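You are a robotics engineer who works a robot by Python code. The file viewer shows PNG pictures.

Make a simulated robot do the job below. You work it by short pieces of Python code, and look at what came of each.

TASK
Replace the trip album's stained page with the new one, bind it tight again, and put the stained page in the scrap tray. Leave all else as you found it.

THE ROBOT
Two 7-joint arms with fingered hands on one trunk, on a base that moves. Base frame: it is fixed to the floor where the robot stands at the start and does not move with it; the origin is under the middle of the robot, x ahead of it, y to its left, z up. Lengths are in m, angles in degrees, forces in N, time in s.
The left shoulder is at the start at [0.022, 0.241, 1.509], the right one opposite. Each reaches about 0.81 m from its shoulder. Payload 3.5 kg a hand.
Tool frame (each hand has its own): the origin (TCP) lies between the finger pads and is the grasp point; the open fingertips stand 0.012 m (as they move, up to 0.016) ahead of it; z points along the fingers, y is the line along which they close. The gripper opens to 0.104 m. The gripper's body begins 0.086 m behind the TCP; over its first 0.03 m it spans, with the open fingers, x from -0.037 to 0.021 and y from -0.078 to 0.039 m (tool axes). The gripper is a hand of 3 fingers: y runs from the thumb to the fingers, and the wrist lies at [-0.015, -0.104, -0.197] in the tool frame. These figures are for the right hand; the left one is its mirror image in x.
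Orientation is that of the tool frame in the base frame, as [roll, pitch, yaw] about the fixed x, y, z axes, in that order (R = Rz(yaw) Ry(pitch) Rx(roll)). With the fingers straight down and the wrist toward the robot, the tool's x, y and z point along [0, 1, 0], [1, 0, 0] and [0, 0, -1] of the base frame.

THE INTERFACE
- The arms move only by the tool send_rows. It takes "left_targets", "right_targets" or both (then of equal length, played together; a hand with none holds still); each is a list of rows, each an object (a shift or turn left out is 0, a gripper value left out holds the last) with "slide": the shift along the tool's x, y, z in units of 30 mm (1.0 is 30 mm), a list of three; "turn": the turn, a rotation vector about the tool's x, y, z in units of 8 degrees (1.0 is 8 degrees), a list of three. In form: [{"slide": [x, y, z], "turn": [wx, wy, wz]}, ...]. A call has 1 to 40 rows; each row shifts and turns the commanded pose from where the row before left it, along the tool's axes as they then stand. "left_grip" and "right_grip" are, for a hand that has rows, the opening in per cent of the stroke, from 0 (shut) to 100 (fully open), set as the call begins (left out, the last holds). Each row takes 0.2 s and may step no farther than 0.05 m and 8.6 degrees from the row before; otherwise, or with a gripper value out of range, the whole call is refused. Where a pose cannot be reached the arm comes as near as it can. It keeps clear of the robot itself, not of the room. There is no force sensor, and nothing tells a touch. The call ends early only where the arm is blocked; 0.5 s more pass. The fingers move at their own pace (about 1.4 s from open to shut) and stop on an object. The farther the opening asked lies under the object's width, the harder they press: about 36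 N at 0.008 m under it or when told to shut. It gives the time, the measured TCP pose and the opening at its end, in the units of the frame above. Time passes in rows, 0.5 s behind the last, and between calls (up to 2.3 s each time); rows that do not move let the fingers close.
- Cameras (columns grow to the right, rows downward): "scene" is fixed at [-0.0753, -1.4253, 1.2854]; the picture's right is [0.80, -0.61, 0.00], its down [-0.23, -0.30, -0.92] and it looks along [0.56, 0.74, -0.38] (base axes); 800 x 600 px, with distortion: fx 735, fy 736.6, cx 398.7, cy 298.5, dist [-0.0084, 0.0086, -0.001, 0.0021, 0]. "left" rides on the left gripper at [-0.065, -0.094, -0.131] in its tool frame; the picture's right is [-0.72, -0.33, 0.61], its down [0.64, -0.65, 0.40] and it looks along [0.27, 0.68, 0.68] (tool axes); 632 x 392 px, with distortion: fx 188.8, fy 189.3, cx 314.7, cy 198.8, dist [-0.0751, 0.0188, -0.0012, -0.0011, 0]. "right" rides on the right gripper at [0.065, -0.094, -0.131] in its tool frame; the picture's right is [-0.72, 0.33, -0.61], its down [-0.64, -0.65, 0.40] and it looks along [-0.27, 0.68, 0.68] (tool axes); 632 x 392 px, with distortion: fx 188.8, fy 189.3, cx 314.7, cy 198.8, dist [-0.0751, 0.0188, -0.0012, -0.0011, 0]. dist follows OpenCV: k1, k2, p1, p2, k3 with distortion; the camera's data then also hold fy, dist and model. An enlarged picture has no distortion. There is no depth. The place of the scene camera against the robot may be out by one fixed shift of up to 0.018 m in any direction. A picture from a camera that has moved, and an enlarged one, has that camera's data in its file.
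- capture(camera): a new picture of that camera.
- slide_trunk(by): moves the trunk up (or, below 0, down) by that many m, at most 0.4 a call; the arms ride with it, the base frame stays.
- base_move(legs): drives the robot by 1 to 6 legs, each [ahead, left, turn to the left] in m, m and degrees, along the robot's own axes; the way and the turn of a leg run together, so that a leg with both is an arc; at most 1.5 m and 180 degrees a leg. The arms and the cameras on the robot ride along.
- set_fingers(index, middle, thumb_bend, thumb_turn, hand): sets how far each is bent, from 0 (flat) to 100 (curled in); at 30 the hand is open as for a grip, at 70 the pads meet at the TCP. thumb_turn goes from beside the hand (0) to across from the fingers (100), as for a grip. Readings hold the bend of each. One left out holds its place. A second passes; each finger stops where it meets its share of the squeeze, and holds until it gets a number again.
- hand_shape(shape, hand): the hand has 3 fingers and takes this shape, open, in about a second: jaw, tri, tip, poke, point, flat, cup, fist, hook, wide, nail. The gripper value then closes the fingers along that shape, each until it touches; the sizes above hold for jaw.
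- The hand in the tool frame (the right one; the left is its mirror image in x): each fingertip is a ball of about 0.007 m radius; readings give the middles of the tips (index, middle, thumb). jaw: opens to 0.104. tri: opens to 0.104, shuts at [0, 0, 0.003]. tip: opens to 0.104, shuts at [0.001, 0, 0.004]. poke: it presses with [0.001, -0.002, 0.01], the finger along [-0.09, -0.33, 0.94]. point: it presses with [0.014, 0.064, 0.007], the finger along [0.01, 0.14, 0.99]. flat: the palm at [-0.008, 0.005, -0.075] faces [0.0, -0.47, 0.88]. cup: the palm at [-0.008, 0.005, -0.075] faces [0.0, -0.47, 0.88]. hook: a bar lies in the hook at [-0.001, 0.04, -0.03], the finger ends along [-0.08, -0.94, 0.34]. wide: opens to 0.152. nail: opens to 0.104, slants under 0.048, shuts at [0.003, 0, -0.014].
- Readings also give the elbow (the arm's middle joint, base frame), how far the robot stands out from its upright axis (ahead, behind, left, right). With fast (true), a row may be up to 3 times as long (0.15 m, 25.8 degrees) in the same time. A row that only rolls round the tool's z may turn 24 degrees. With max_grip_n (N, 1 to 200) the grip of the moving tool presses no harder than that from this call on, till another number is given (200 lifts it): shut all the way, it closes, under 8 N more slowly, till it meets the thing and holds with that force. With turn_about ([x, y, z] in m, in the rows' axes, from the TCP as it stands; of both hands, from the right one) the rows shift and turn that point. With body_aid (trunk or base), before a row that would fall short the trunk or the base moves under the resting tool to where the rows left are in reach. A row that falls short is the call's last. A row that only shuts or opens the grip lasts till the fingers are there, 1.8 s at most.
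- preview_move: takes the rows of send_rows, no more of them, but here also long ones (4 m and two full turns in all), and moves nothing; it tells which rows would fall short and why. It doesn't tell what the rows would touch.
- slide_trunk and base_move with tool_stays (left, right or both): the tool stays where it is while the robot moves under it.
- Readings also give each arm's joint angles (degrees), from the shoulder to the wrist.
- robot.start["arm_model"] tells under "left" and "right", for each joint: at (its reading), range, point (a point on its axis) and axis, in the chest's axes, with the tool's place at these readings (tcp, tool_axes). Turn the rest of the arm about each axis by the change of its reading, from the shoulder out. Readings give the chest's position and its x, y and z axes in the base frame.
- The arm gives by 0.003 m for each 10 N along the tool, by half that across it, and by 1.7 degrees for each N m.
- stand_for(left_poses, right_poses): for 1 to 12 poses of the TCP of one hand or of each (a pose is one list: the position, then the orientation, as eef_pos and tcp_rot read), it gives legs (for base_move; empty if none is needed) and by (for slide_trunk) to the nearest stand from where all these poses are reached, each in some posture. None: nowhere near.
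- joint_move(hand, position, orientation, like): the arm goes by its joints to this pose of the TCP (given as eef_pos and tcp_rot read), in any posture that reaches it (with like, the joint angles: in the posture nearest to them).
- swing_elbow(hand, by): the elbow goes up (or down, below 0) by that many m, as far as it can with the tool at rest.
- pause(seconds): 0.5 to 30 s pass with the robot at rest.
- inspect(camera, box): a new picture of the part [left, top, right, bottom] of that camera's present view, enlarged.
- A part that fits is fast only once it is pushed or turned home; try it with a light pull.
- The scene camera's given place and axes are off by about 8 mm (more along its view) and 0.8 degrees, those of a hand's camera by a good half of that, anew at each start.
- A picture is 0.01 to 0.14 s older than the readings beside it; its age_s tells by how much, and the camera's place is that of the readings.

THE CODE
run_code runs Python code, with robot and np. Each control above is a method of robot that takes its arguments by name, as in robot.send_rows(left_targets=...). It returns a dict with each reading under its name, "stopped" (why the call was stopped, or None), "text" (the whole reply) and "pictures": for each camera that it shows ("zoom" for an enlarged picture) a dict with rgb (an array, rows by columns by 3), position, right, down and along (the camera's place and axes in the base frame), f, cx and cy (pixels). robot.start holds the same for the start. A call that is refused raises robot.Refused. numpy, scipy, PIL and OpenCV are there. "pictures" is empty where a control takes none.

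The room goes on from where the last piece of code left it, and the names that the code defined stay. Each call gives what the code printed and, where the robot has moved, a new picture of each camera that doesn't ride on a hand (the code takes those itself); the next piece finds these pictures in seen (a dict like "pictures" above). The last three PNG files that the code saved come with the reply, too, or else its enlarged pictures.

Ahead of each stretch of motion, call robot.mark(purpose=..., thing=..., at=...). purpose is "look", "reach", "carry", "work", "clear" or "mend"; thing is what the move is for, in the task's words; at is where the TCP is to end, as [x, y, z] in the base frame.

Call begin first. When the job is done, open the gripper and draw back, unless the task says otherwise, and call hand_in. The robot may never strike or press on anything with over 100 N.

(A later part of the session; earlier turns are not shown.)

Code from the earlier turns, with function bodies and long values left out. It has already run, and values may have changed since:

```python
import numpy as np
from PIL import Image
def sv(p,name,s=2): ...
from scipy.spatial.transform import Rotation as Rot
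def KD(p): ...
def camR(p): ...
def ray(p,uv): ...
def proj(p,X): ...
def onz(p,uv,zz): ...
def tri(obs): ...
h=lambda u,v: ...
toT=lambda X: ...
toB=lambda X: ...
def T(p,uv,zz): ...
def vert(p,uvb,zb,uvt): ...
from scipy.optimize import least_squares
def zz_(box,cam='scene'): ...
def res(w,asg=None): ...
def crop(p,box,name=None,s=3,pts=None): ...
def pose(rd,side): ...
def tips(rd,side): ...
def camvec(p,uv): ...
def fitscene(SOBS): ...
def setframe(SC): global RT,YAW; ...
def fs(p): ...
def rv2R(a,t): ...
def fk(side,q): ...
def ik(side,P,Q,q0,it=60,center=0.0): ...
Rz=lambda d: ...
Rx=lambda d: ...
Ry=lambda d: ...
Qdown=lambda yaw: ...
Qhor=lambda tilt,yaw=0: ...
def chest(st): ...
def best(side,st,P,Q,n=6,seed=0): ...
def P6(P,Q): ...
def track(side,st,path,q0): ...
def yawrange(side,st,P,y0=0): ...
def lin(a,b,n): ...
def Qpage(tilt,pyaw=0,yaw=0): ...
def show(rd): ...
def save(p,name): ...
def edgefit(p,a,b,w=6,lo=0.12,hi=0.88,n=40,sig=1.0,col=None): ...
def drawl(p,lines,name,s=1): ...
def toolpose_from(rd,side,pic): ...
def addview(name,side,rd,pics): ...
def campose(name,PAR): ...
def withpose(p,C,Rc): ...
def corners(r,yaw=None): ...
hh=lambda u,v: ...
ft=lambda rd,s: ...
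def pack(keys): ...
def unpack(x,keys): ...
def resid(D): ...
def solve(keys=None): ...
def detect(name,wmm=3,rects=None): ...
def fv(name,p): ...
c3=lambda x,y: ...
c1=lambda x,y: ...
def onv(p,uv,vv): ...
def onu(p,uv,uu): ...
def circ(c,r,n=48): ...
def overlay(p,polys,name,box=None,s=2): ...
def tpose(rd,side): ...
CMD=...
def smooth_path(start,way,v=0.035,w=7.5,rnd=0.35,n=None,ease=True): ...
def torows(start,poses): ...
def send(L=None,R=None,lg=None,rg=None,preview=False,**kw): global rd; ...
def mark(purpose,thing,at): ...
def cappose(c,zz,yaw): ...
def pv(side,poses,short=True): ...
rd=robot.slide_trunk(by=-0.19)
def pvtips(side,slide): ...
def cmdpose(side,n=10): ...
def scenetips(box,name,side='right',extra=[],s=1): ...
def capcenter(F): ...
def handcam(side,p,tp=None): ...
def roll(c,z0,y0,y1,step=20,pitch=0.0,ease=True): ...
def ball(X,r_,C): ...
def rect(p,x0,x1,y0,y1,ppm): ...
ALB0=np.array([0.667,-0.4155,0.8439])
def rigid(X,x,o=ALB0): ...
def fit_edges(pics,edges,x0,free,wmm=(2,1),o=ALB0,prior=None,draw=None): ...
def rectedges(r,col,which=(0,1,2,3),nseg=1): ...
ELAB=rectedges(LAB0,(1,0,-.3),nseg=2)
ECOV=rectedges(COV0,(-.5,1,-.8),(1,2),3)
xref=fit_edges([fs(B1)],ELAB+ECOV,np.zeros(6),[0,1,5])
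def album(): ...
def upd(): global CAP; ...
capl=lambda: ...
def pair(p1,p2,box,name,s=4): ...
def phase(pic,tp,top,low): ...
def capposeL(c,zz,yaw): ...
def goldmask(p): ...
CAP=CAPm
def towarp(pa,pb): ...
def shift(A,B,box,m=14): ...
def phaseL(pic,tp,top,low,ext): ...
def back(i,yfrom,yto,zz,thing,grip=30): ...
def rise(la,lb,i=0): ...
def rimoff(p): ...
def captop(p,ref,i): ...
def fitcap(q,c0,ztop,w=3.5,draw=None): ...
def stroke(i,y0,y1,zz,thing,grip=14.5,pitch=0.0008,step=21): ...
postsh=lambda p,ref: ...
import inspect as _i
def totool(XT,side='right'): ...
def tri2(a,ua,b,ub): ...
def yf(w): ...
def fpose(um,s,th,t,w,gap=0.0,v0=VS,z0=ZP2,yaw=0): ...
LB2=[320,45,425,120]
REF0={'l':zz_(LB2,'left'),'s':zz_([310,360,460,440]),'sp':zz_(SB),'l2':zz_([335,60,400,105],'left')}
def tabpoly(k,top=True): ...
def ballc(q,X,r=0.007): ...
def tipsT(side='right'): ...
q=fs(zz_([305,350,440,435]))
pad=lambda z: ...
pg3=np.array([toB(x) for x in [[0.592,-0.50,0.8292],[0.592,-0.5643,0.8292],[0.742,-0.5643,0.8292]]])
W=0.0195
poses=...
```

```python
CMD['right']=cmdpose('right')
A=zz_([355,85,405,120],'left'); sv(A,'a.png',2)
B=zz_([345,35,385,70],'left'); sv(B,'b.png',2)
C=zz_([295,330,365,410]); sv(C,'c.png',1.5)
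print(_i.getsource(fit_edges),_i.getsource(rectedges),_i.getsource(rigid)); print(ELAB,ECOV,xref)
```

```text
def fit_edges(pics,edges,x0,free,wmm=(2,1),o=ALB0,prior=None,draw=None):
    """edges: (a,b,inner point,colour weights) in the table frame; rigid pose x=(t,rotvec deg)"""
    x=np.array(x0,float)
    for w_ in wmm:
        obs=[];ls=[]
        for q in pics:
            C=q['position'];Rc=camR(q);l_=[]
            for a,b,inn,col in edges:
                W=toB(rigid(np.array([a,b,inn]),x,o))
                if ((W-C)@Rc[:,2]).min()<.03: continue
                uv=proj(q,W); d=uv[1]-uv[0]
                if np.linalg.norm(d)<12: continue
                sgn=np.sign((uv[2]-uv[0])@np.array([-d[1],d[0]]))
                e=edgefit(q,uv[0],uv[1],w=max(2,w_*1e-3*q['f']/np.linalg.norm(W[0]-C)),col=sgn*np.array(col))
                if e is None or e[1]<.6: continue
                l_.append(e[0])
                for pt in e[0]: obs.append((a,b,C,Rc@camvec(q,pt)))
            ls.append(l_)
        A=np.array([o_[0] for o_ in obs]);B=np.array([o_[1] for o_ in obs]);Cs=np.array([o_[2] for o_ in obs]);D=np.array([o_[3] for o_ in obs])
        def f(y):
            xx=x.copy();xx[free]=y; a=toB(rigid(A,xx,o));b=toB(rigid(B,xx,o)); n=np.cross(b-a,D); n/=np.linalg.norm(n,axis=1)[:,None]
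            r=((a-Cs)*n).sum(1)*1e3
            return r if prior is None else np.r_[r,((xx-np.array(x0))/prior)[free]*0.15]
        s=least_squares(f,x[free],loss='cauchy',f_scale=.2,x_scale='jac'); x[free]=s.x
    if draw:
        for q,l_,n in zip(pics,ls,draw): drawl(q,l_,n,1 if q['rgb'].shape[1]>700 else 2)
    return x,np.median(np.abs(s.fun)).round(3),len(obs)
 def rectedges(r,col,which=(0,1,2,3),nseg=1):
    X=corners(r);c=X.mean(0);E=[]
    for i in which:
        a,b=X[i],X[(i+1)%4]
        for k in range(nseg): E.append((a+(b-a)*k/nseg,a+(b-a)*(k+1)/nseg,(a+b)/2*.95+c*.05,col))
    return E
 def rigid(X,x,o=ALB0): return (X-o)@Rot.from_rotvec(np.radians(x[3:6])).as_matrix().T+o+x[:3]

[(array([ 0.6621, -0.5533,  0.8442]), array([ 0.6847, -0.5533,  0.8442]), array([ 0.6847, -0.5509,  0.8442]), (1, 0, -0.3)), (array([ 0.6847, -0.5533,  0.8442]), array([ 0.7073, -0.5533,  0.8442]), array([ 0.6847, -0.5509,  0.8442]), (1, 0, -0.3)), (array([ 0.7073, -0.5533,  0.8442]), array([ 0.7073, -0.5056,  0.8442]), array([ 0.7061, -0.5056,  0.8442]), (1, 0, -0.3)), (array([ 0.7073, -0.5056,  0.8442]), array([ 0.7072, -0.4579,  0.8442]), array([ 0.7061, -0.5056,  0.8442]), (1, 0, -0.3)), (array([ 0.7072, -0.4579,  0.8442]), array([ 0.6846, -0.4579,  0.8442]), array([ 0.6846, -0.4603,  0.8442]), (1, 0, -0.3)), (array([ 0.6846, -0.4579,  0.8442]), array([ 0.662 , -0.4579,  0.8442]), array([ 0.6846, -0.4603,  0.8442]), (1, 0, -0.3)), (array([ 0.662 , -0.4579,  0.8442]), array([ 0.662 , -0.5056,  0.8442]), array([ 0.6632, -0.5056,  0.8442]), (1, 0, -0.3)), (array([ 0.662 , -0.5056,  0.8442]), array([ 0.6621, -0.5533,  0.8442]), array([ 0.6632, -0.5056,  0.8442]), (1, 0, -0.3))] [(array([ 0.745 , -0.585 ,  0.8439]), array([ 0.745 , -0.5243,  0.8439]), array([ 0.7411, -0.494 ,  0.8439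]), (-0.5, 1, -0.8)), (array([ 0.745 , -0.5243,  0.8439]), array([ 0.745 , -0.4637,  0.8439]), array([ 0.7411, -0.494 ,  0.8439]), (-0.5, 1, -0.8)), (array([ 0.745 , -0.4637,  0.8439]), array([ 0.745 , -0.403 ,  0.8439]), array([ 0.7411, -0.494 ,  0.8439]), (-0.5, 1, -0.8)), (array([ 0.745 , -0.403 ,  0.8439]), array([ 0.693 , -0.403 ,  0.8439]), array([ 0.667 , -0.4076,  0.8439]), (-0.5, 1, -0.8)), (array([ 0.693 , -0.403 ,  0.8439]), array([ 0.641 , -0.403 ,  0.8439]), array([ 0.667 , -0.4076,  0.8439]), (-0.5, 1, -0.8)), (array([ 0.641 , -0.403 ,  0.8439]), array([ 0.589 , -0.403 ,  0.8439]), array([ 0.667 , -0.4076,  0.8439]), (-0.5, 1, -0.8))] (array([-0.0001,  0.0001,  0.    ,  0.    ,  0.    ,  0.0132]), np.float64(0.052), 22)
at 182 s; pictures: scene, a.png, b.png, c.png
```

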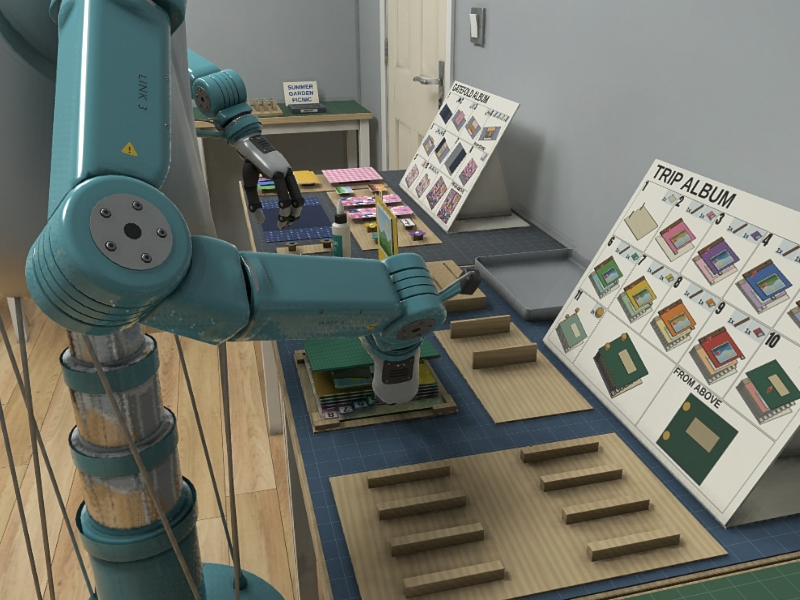

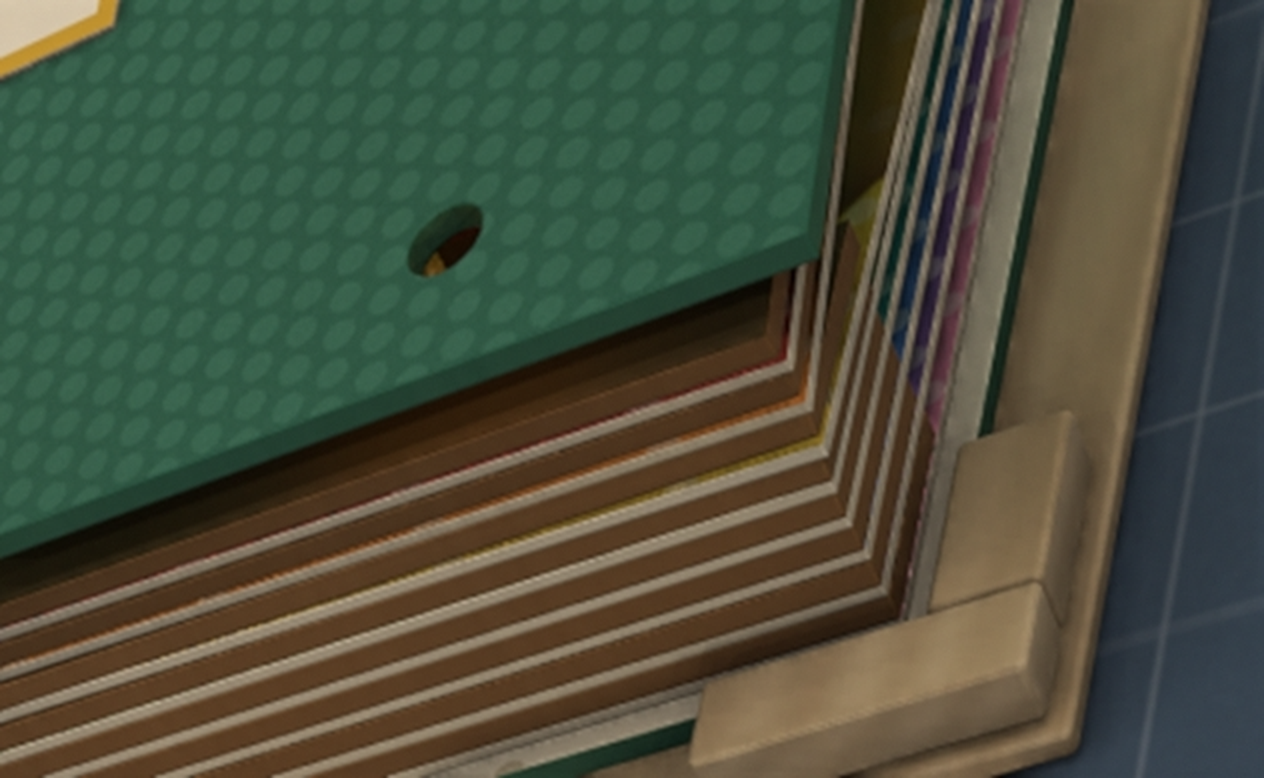

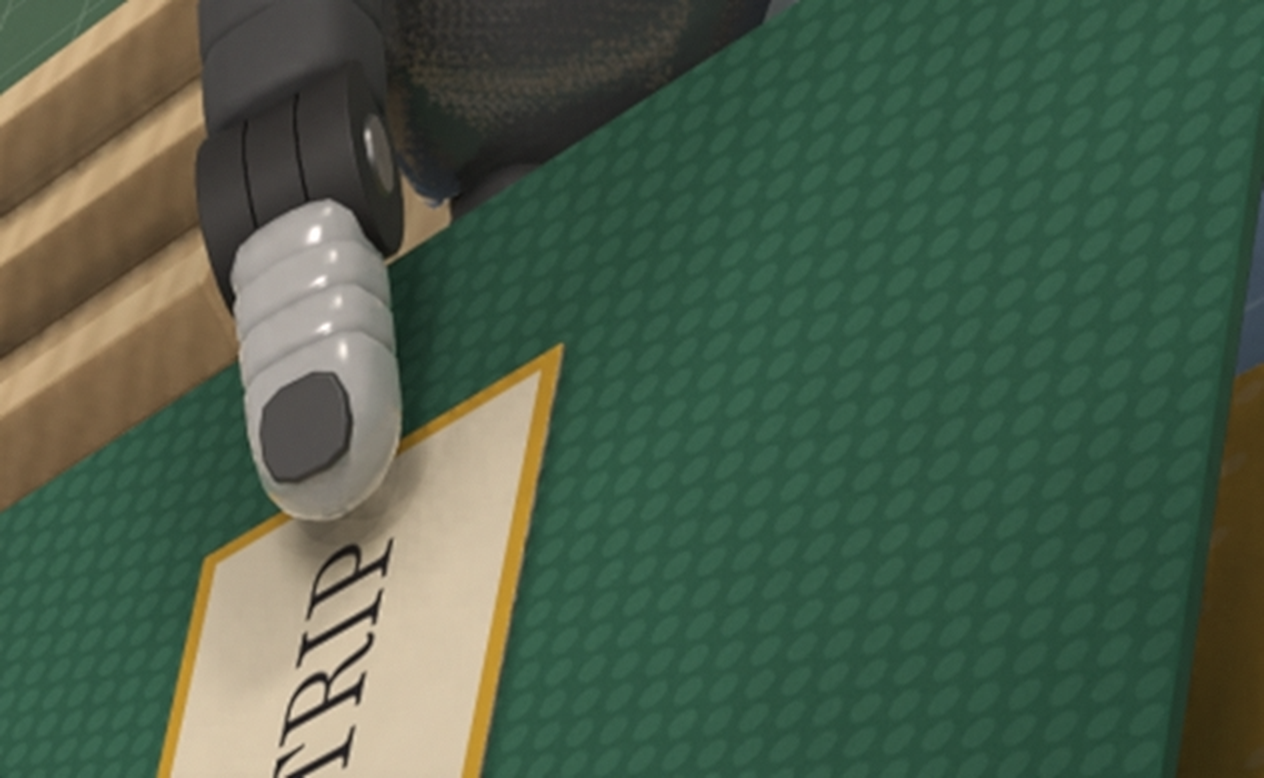

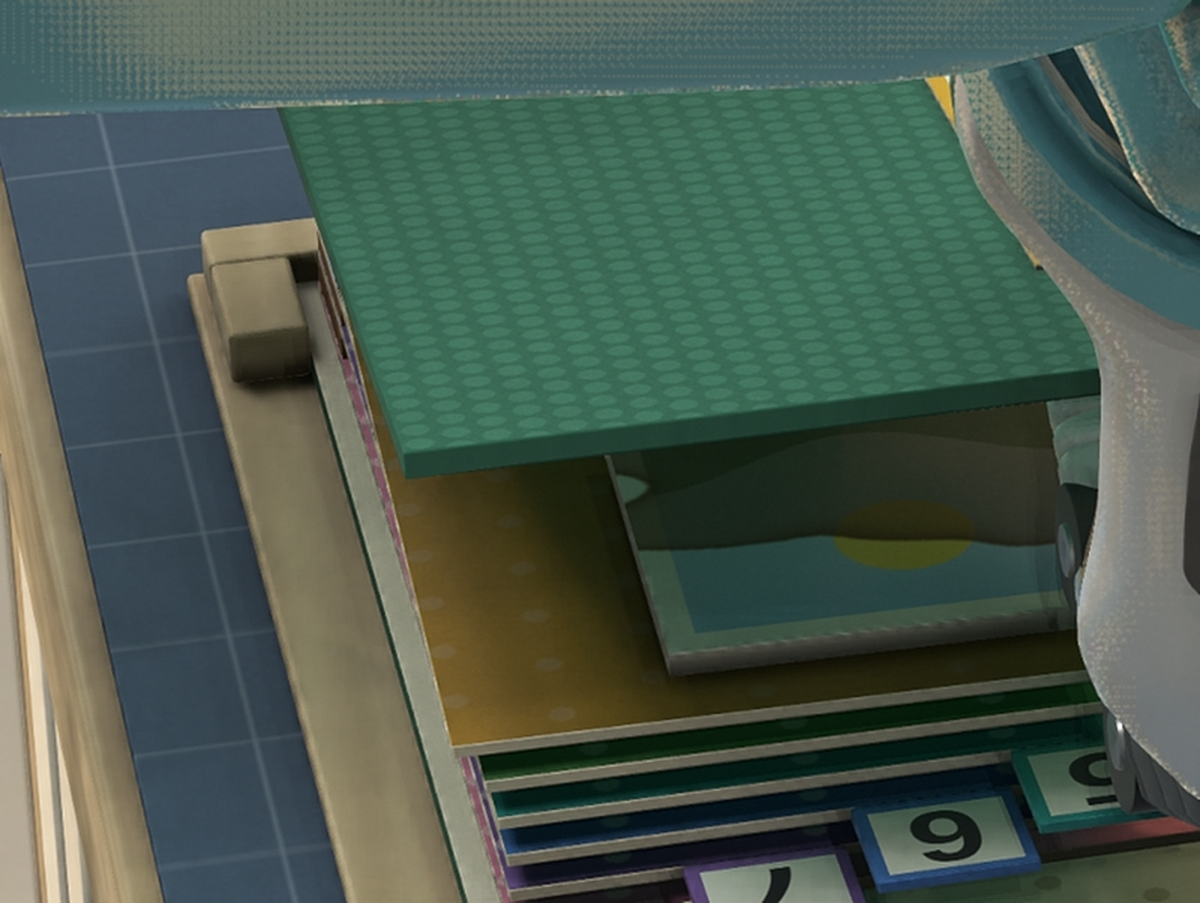

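```python
ql=handcam('left',zz_([330,30,420,115],'left')); qr=handcam('right',zz_([200,140,420,330],'right')); qs=fs(zz_([300,310,480,445]))
sv(qr,'a.png',2)
# cover model points (as originally)
COVP={'sn':(0.589,-0.403,0.8439),'sf':(0.745,-0.403,0.8439),'fn':(0.589,-0.585,0.8439),'ff':(0.745,-0.585,0.8439),
      'l1':(0.6621,-0.5533,0.8442),'l2':(0.7073,-0.5533,0.8442),'l3':(0.7072,-0.4579,0.8442),'l4':(0.662,-0.4579,0.8442),'hn':(0.6225,-0.4155,0.8439),'hf':(0.7123,-0.416,0.8439)}
obs=[(ql,hh((733,599)) if False else ((733-.5)/2,(599-.5)/2),'sn'),(ql,(511/2,203/2),'l1'),(ql,(359/2,294/2),'l2'),(ql,(299/2,584/2),'l3'),(ql,(452/2,513/2),'l4'),(ql,(585/2,601/2),'hn'),(ql,(253/2,733/2),'hf'),(ql,(269/2,274/2),'ff'),
     (qs,(57,269),'fn'),(qs,(624,199),'ff')]
def fitpts(obs,M,x0=np.zeros(6),o=None):
    o=ALB0 if o is None else o
    def f(x): return np.concatenate([(proj(q,toB(rigid(np.array([M[k]]),x,o)))[0]-np.array(uv)) for q,uv,k in obs])
    s=least_squares(f,x0,x_scale=[.001]*3+[.3]*3); return s.x,s.fun.round(1)
x,r=fitpts(obs,COVP); print(x,r,ALB0)
x2,e,n=fit_edges([ql,qr,qs],ELAB+ECOV,x,[0,1,2,3,4,5]); print(x2,e,n)
for xx in (x,x2):
    W_={k:rigid(np.array([v]),xx)[0] for k,v in COVP.items()}
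    for k in ['hn','hf','fn','ff']: print(k,W_[k].round(4),totool(W_[k]).round(4))
    nrm=Rot.from_rotvec(np.radians(xx[3:])).apply([0,0,1.]); print('tips over cover top',((tipsT()-W_['hn'])@nrm).round(4))
```

```text
[-0.0083  0.0027  0.0077 -7.9119  0.3103  0.1216] [ 1.4 -2.6 -3.9 -2.4 -3.7 -1.4 -1.9  2.4 -1.   1.3 -0.1  1.5  0.1  1.6 -4.5 -1.4 -1.9  1.7 -2.4  3.3] [ 0.667  -0.4155  0.8439]
[-0.0092  0.0039  0.0096 -6.8021  0.4916 -0.5465] 0.243 64
hn [ 0.6142 -0.4129  0.8518] [-0.0575 -0.0137  0.1302]
hf [ 0.704  -0.4133  0.8514] [ 0.0323 -0.013   0.1299]
fn [ 0.5811 -0.5809  0.8753] [-0.0906 -0.0014 -0.0389]
ff [ 0.7371 -0.5806  0.8745] [ 0.0654 -0.0004 -0.0385]
tips over cover top [-0.02   -0.0186  0.014 ]
hn [ 0.6133 -0.4112  0.8539] [-0.0584 -0.0161  0.1314]
hf [ 0.7031 -0.4126  0.8532] [ 0.0314 -0.015   0.1302]
fn [ 0.5783 -0.5792  0.8742] [-0.0934 -0.0007 -0.0371]
ff [ 0.7343 -0.5807  0.873 ] [ 0.0625  0.0011 -0.0383]
tips over cover top [-0.0195 -0.0182  0.0144]
at 182 s; pictures: a.png
```

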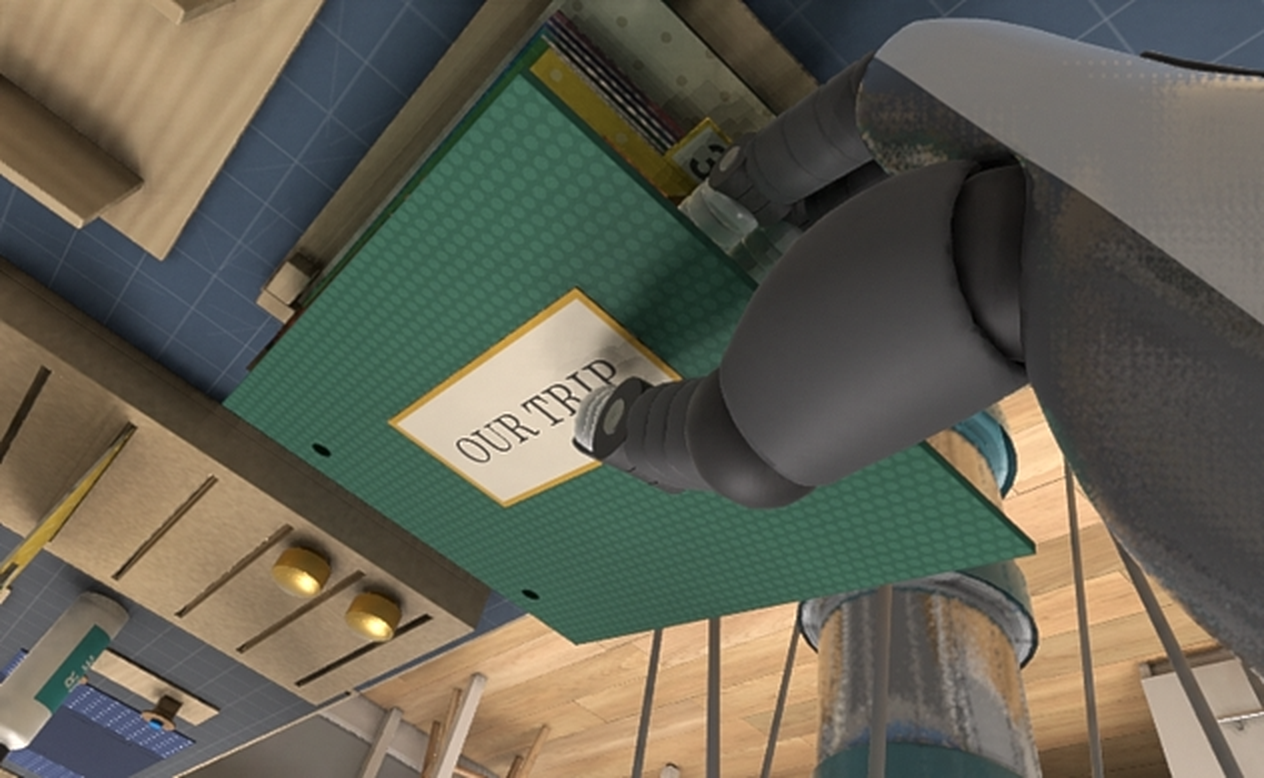

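```python
now=zz_(LB2,'left')
im=np.concatenate([REF0['l']['rgb'],now['rgb']],0); Image.fromarray(im).resize((int(632*1.4),int(778*1.4)),Image.LANCZOS).save('a.png')
print(CMD['left'][0],tpose(rd,'left')[0],cmdpose('left')[0])
q=handcam('left',now)
post=lambda c:np.array([toB([c[0],c[1],z]) for z in (0.838,0.853)])
rect=lambda u0,u1,v0,v1,z:np.array([toB(x) for x in [[u0,v0,z],[u1,v0,z],[u1,v1,z],[u0,v1,z],[u0,v0,z]]])
overlay(q,[post(CAP[0]),post(CAP[1]),rect(0.576,0.757,-0.6,-0.393,0.811),rect(0.592,0.742,-0.5643,-0.406,0.8248)],'b.png',s=2)
q0=handcam('left',REF0['l'])
overlay(q0,[post(CAP[0]),post(CAP[1]),rect(0.576,0.757,-0.6,-0.393,0.811),rect(0.589,0.745,-0.585,-0.403,0.8439)],'c.png',s=2)
```

```text
[ 0.575 -0.135  0.93 ] [ 0.5766 -0.1367  0.9312] [ 0.5756 -0.135   0.9294]
at 182 s; pictures: scene, a.png, b.png, c.png
```

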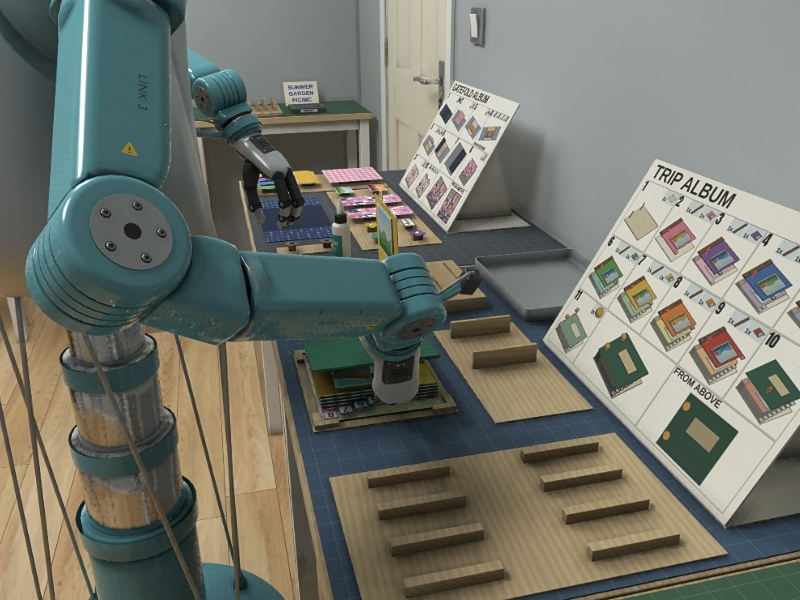

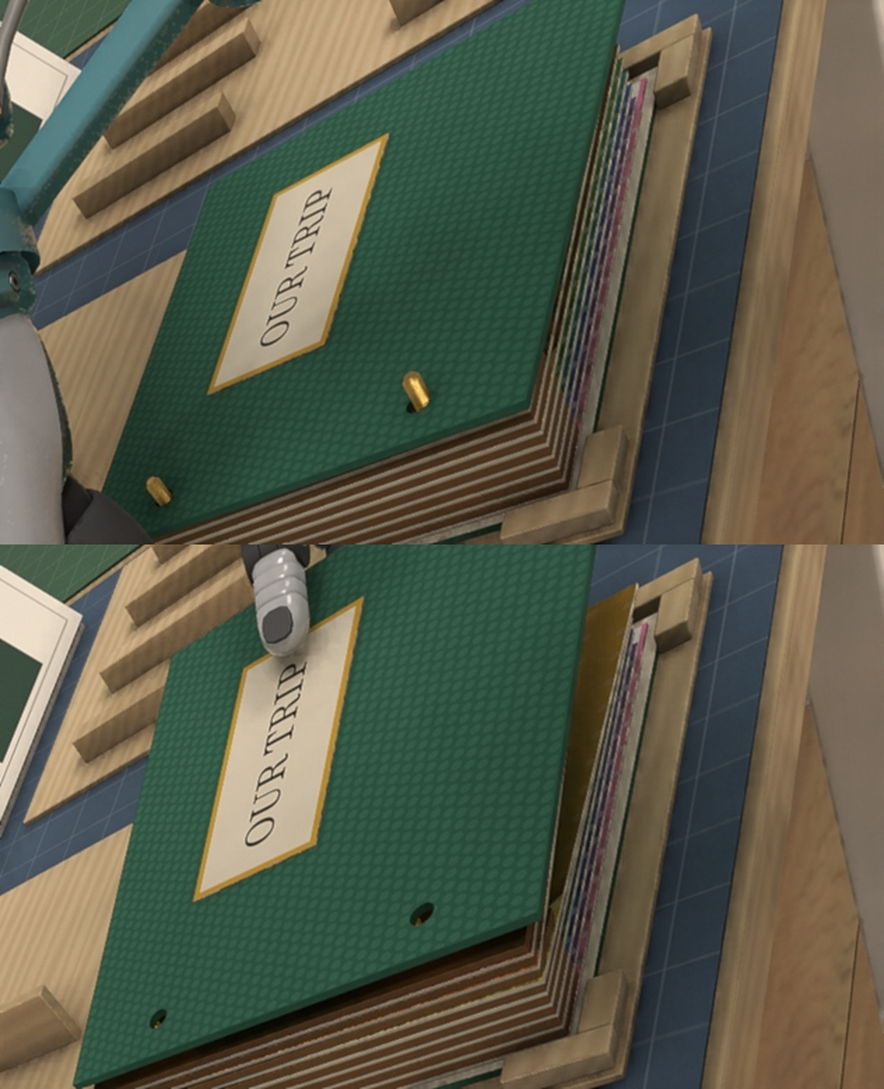

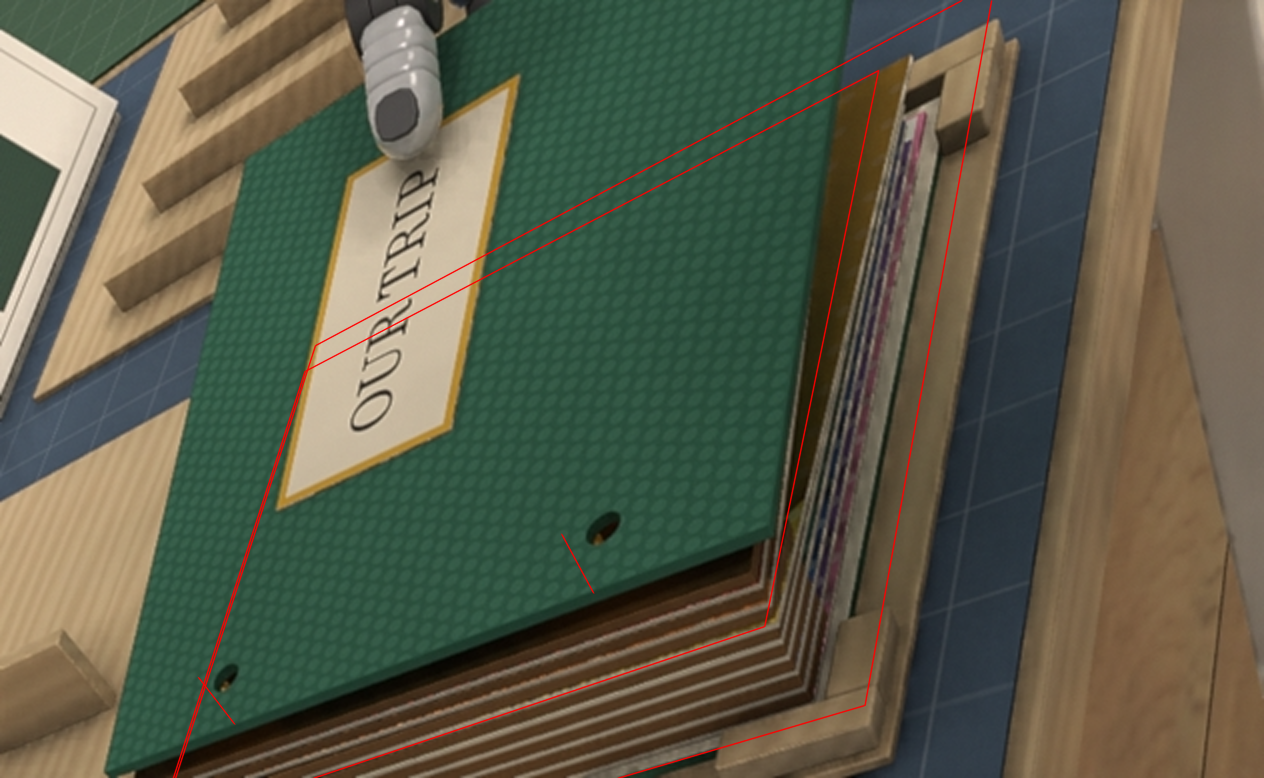

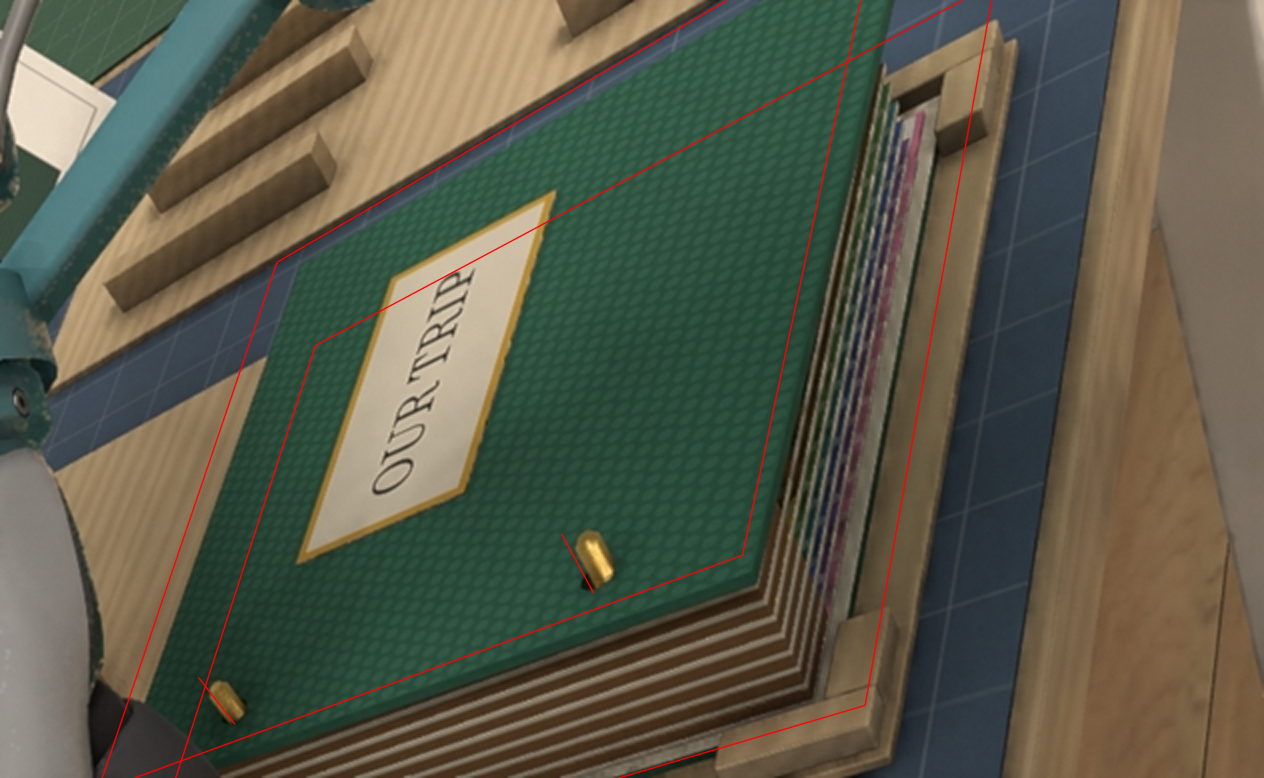

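```python
old=CMD['left']; CMD['left']=cmdpose('left'); print(np.degrees(Rot.from_matrix(CMD['left'][1]@old[1].T).as_rotvec()))
q0=handcam('left',REF0['l'])
overlay(q0,[post(CAP[0]),post(CAP[1]),rect(0.576,0.757,-0.6,-0.393,0.811),rect(0.592,0.742,-0.5643,-0.406,0.8248)],'a.png',s=2)
zs=fs(zz_([235,160,315,230])); P,Q=CMD['left']
overlay(zs,[ballc(zs,x) for x in tipsT('left')],'b.png',s=1.5)
print(rd['left_fingertips'])
sv(zz_([365,365,445,425]),'c.png',1.5)
```

```text
[ 0.0087 -0.0017 -0.0429]
[[-0.0058, 0.025, 0.0036], [0.0109, 0.0245, 0.0039], [0.0003, -0.0258, 0.003]]
at 182 s; pictures: scene, a.png, b.png, c.png
```

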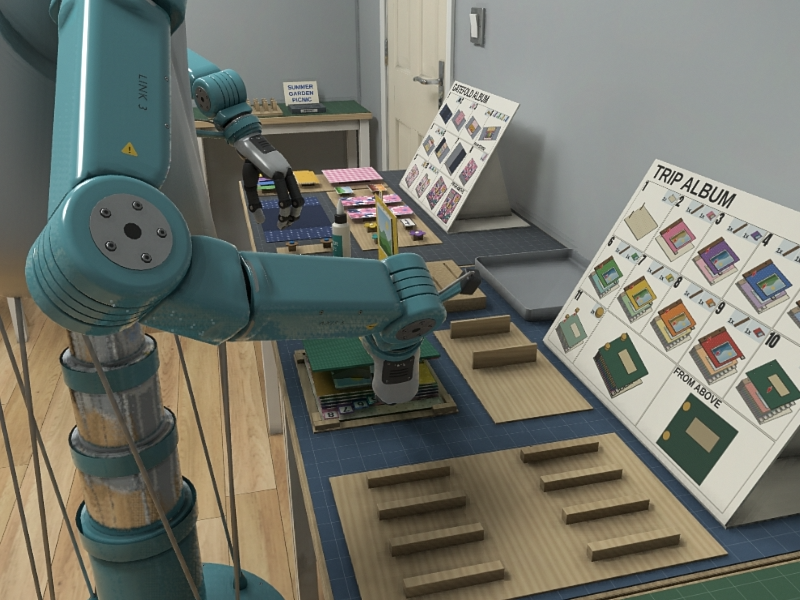

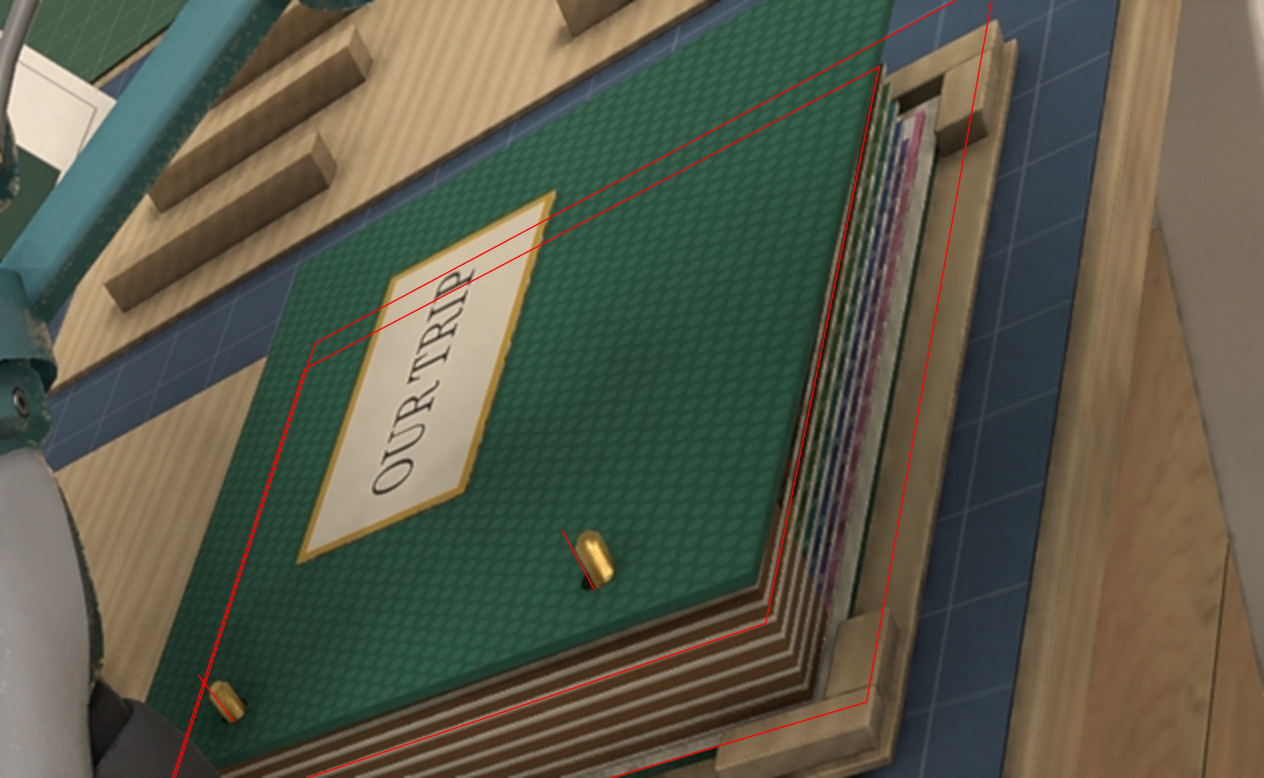

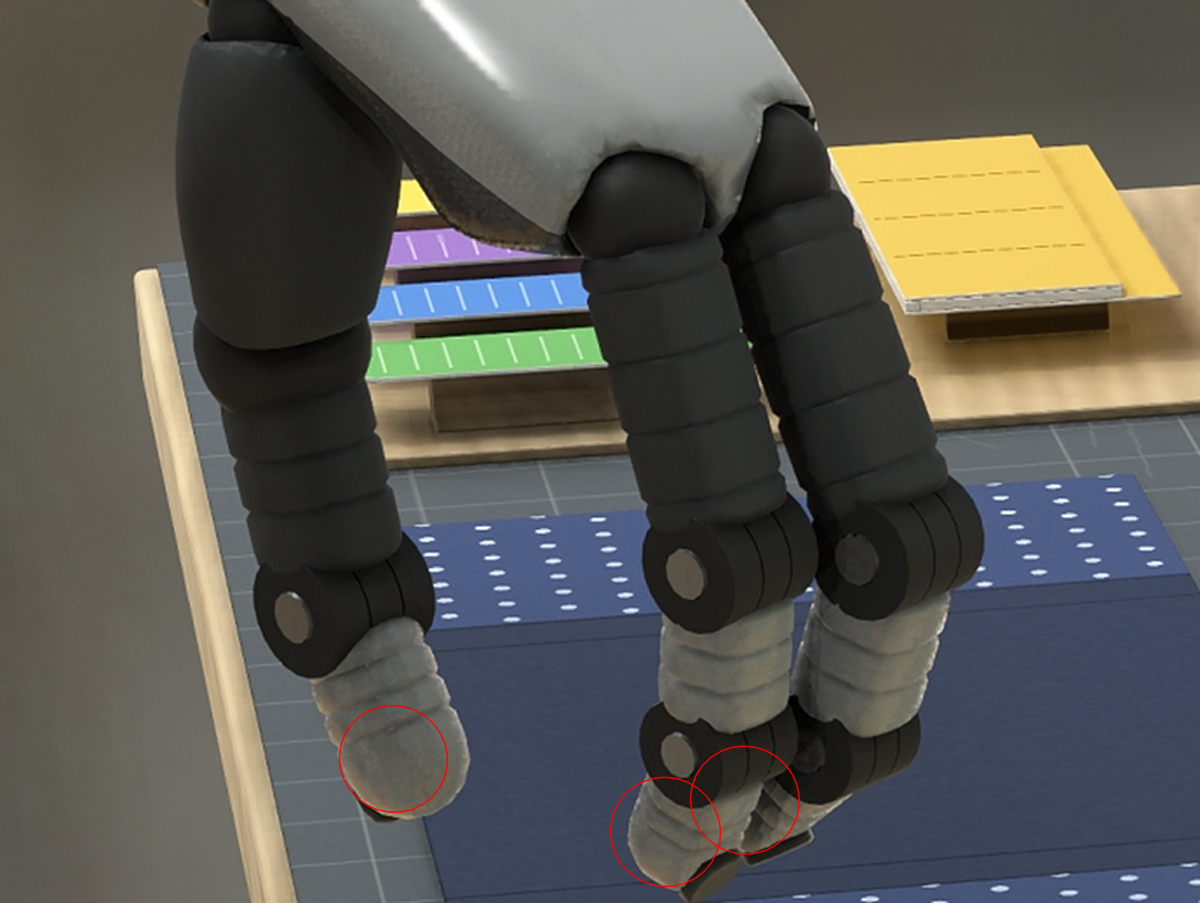

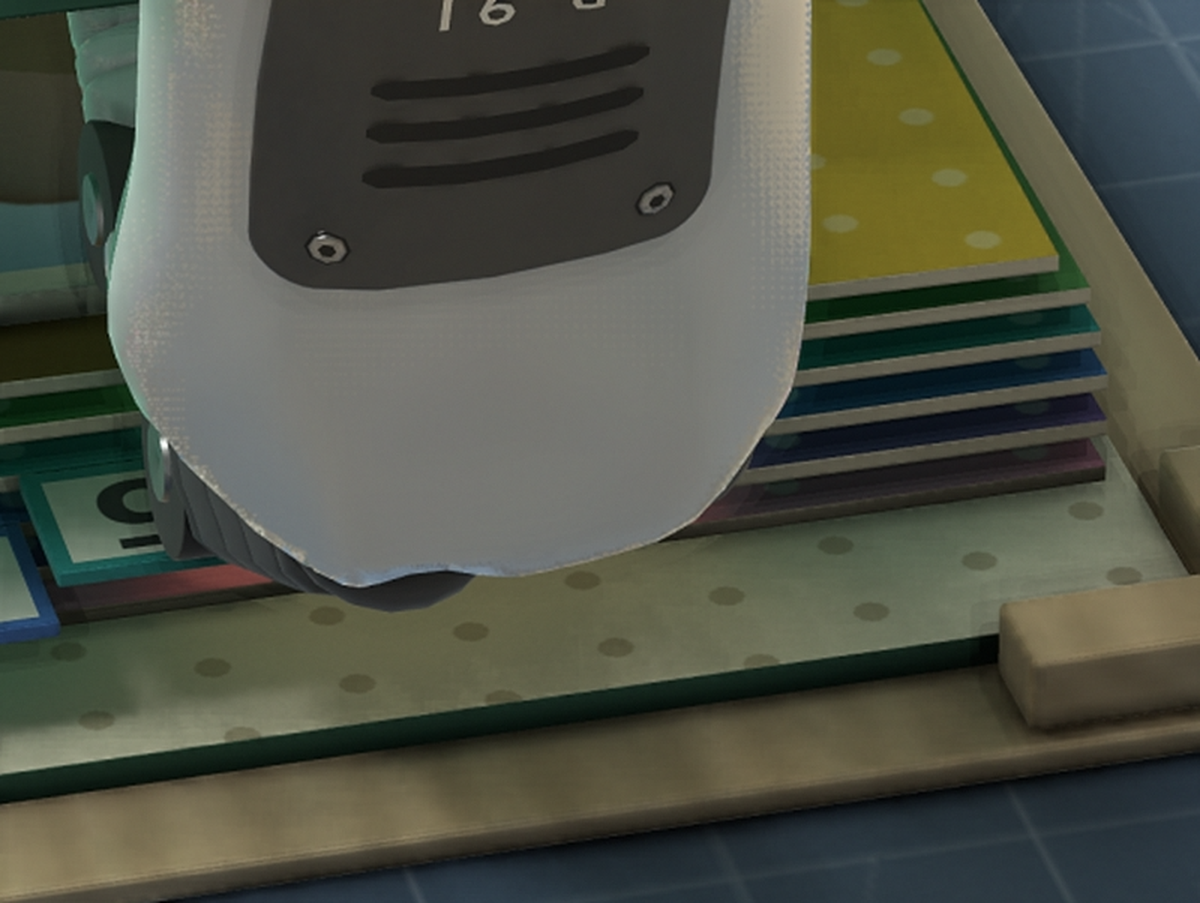

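```python
def onplane_tool(q,uv,side,xx):
    P,Q=CMD[side]; o,d=ray(q,uv); o=Q.T@(toT(o)-P); d=Q.T@toT(d); return o+d*(xx-o[0])/d[0]
sh=np.array([15,3])
for n,uv,xx in [('idx pip',(686,574),-0.019),('idx dip',(678,755),-0.015),('mid pip',(857,559),0.0015),('mid dip',(805,750),0.003),('th ip',(292,617),-0.011)]:
    print(n,onplane_tool(zs,(np.array(uv)-sh+.5)/1.5-.5,'left',xx).round(4))
for n,uv,xx in [('idx mcp',(638,215),-0.014),('mid mcp',(775,170),0.011)]:
    print(n,onplane_tool(zs,(np.array(uv)-sh+.5)/1.5-.5,'left',xx).round(4))
# right middle finger now, seen from the scene camera
zc=fs(zz_([365,365,445,425]))
for n,uv in [('mid dip',(92,208)),('mid pip',(157,470))]:
    for xx in (-0.018,-0.020,-0.022): print(n,xx,onplane_tool(zc,(np.array(uv)+.5)/1.5-.5,'right',xx).round(4))
print(rd['right_bend'],rd['right_fingertips'])
```

```text
idx pip [-0.019   0.0404 -0.0363]
idx dip [-0.015   0.0335 -0.0107]
mid pip [ 0.0015  0.0511 -0.0347]
mid dip [ 0.003   0.0393 -0.0075]
th ip [-0.011  -0.0334 -0.0184]
idx mcp [-0.014   0.0327 -0.0799]
mid mcp [ 0.011   0.0342 -0.0806]
mid dip -0.018 [-0.018   0.0234 -0.0201]
mid dip -0.02 [-0.02   0.02  -0.031]
mid dip -0.022 [-0.022   0.0165 -0.0419]
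mid pip -0.018 [-0.018   0.0394 -0.0406]
mid pip -0.02 [-0.02    0.0357 -0.0512]
mid pip -0.022 [-0.022   0.0321 -0.0618]
[63.0, 64.0, 63.0, 100.0] [[0.0055, 0.0161, 0.004], [-0.0114, 0.0146, 0.0044], [-0.0005, -0.0179, 0.003]]
at 182 s; pictures: 742_zoom.png
```

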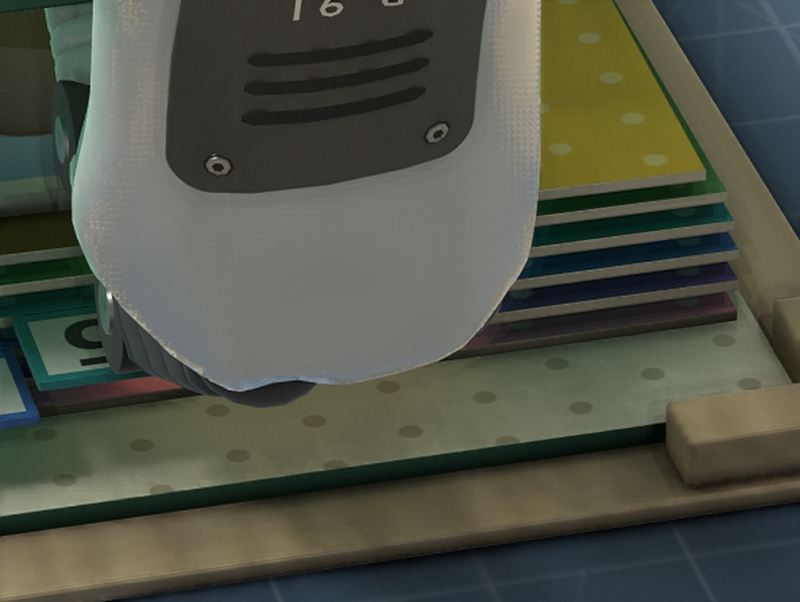

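```python
def camfix(q,obs,sr=1.0,st=0.0015):
    """small pose correction of a hand camera from known points; returns a function applying it to pictures from the same place"""
    C0=q['position'].copy()
    def ap(p,x):
        r=dict(p); Rr=Rot.from_rotvec(np.radians(x[3:])).as_matrix(); r['position']=p['position']+x[:3]
        for k in ('right','down','along'): r[k]=Rr@p[k]
        return r
    def f(x): return np.r_[np.concatenate([proj(ap(qq,x),toB(X))[0]-np.array(uv) for qq,uv,X in obs]),x[:3]/st,x[3:]/sr]
    s=least_squares(f,np.zeros(6),x_scale=[.001]*3+[.3]*3); print('camfix',s.x.round(4),s.fun[:-6].round(1))
    return lambda p:ap(p,s.x)
h2=lambda x,y,s=2:((x+.5)/s-.5,(y+.5)/s-.5)
q02=handcam('left',REF0['l2']); sv(q02,'a.png',2)
n2=handcam('left',zz_([335,60,400,105],'left')); sv(n2,'b.png',2)
n3=handcam('left',zz_([325,85,395,120],'left')); sv(n3,'c.png',2)
```

```text
at 182 s; pictures: a.png, b.png, c.png
```

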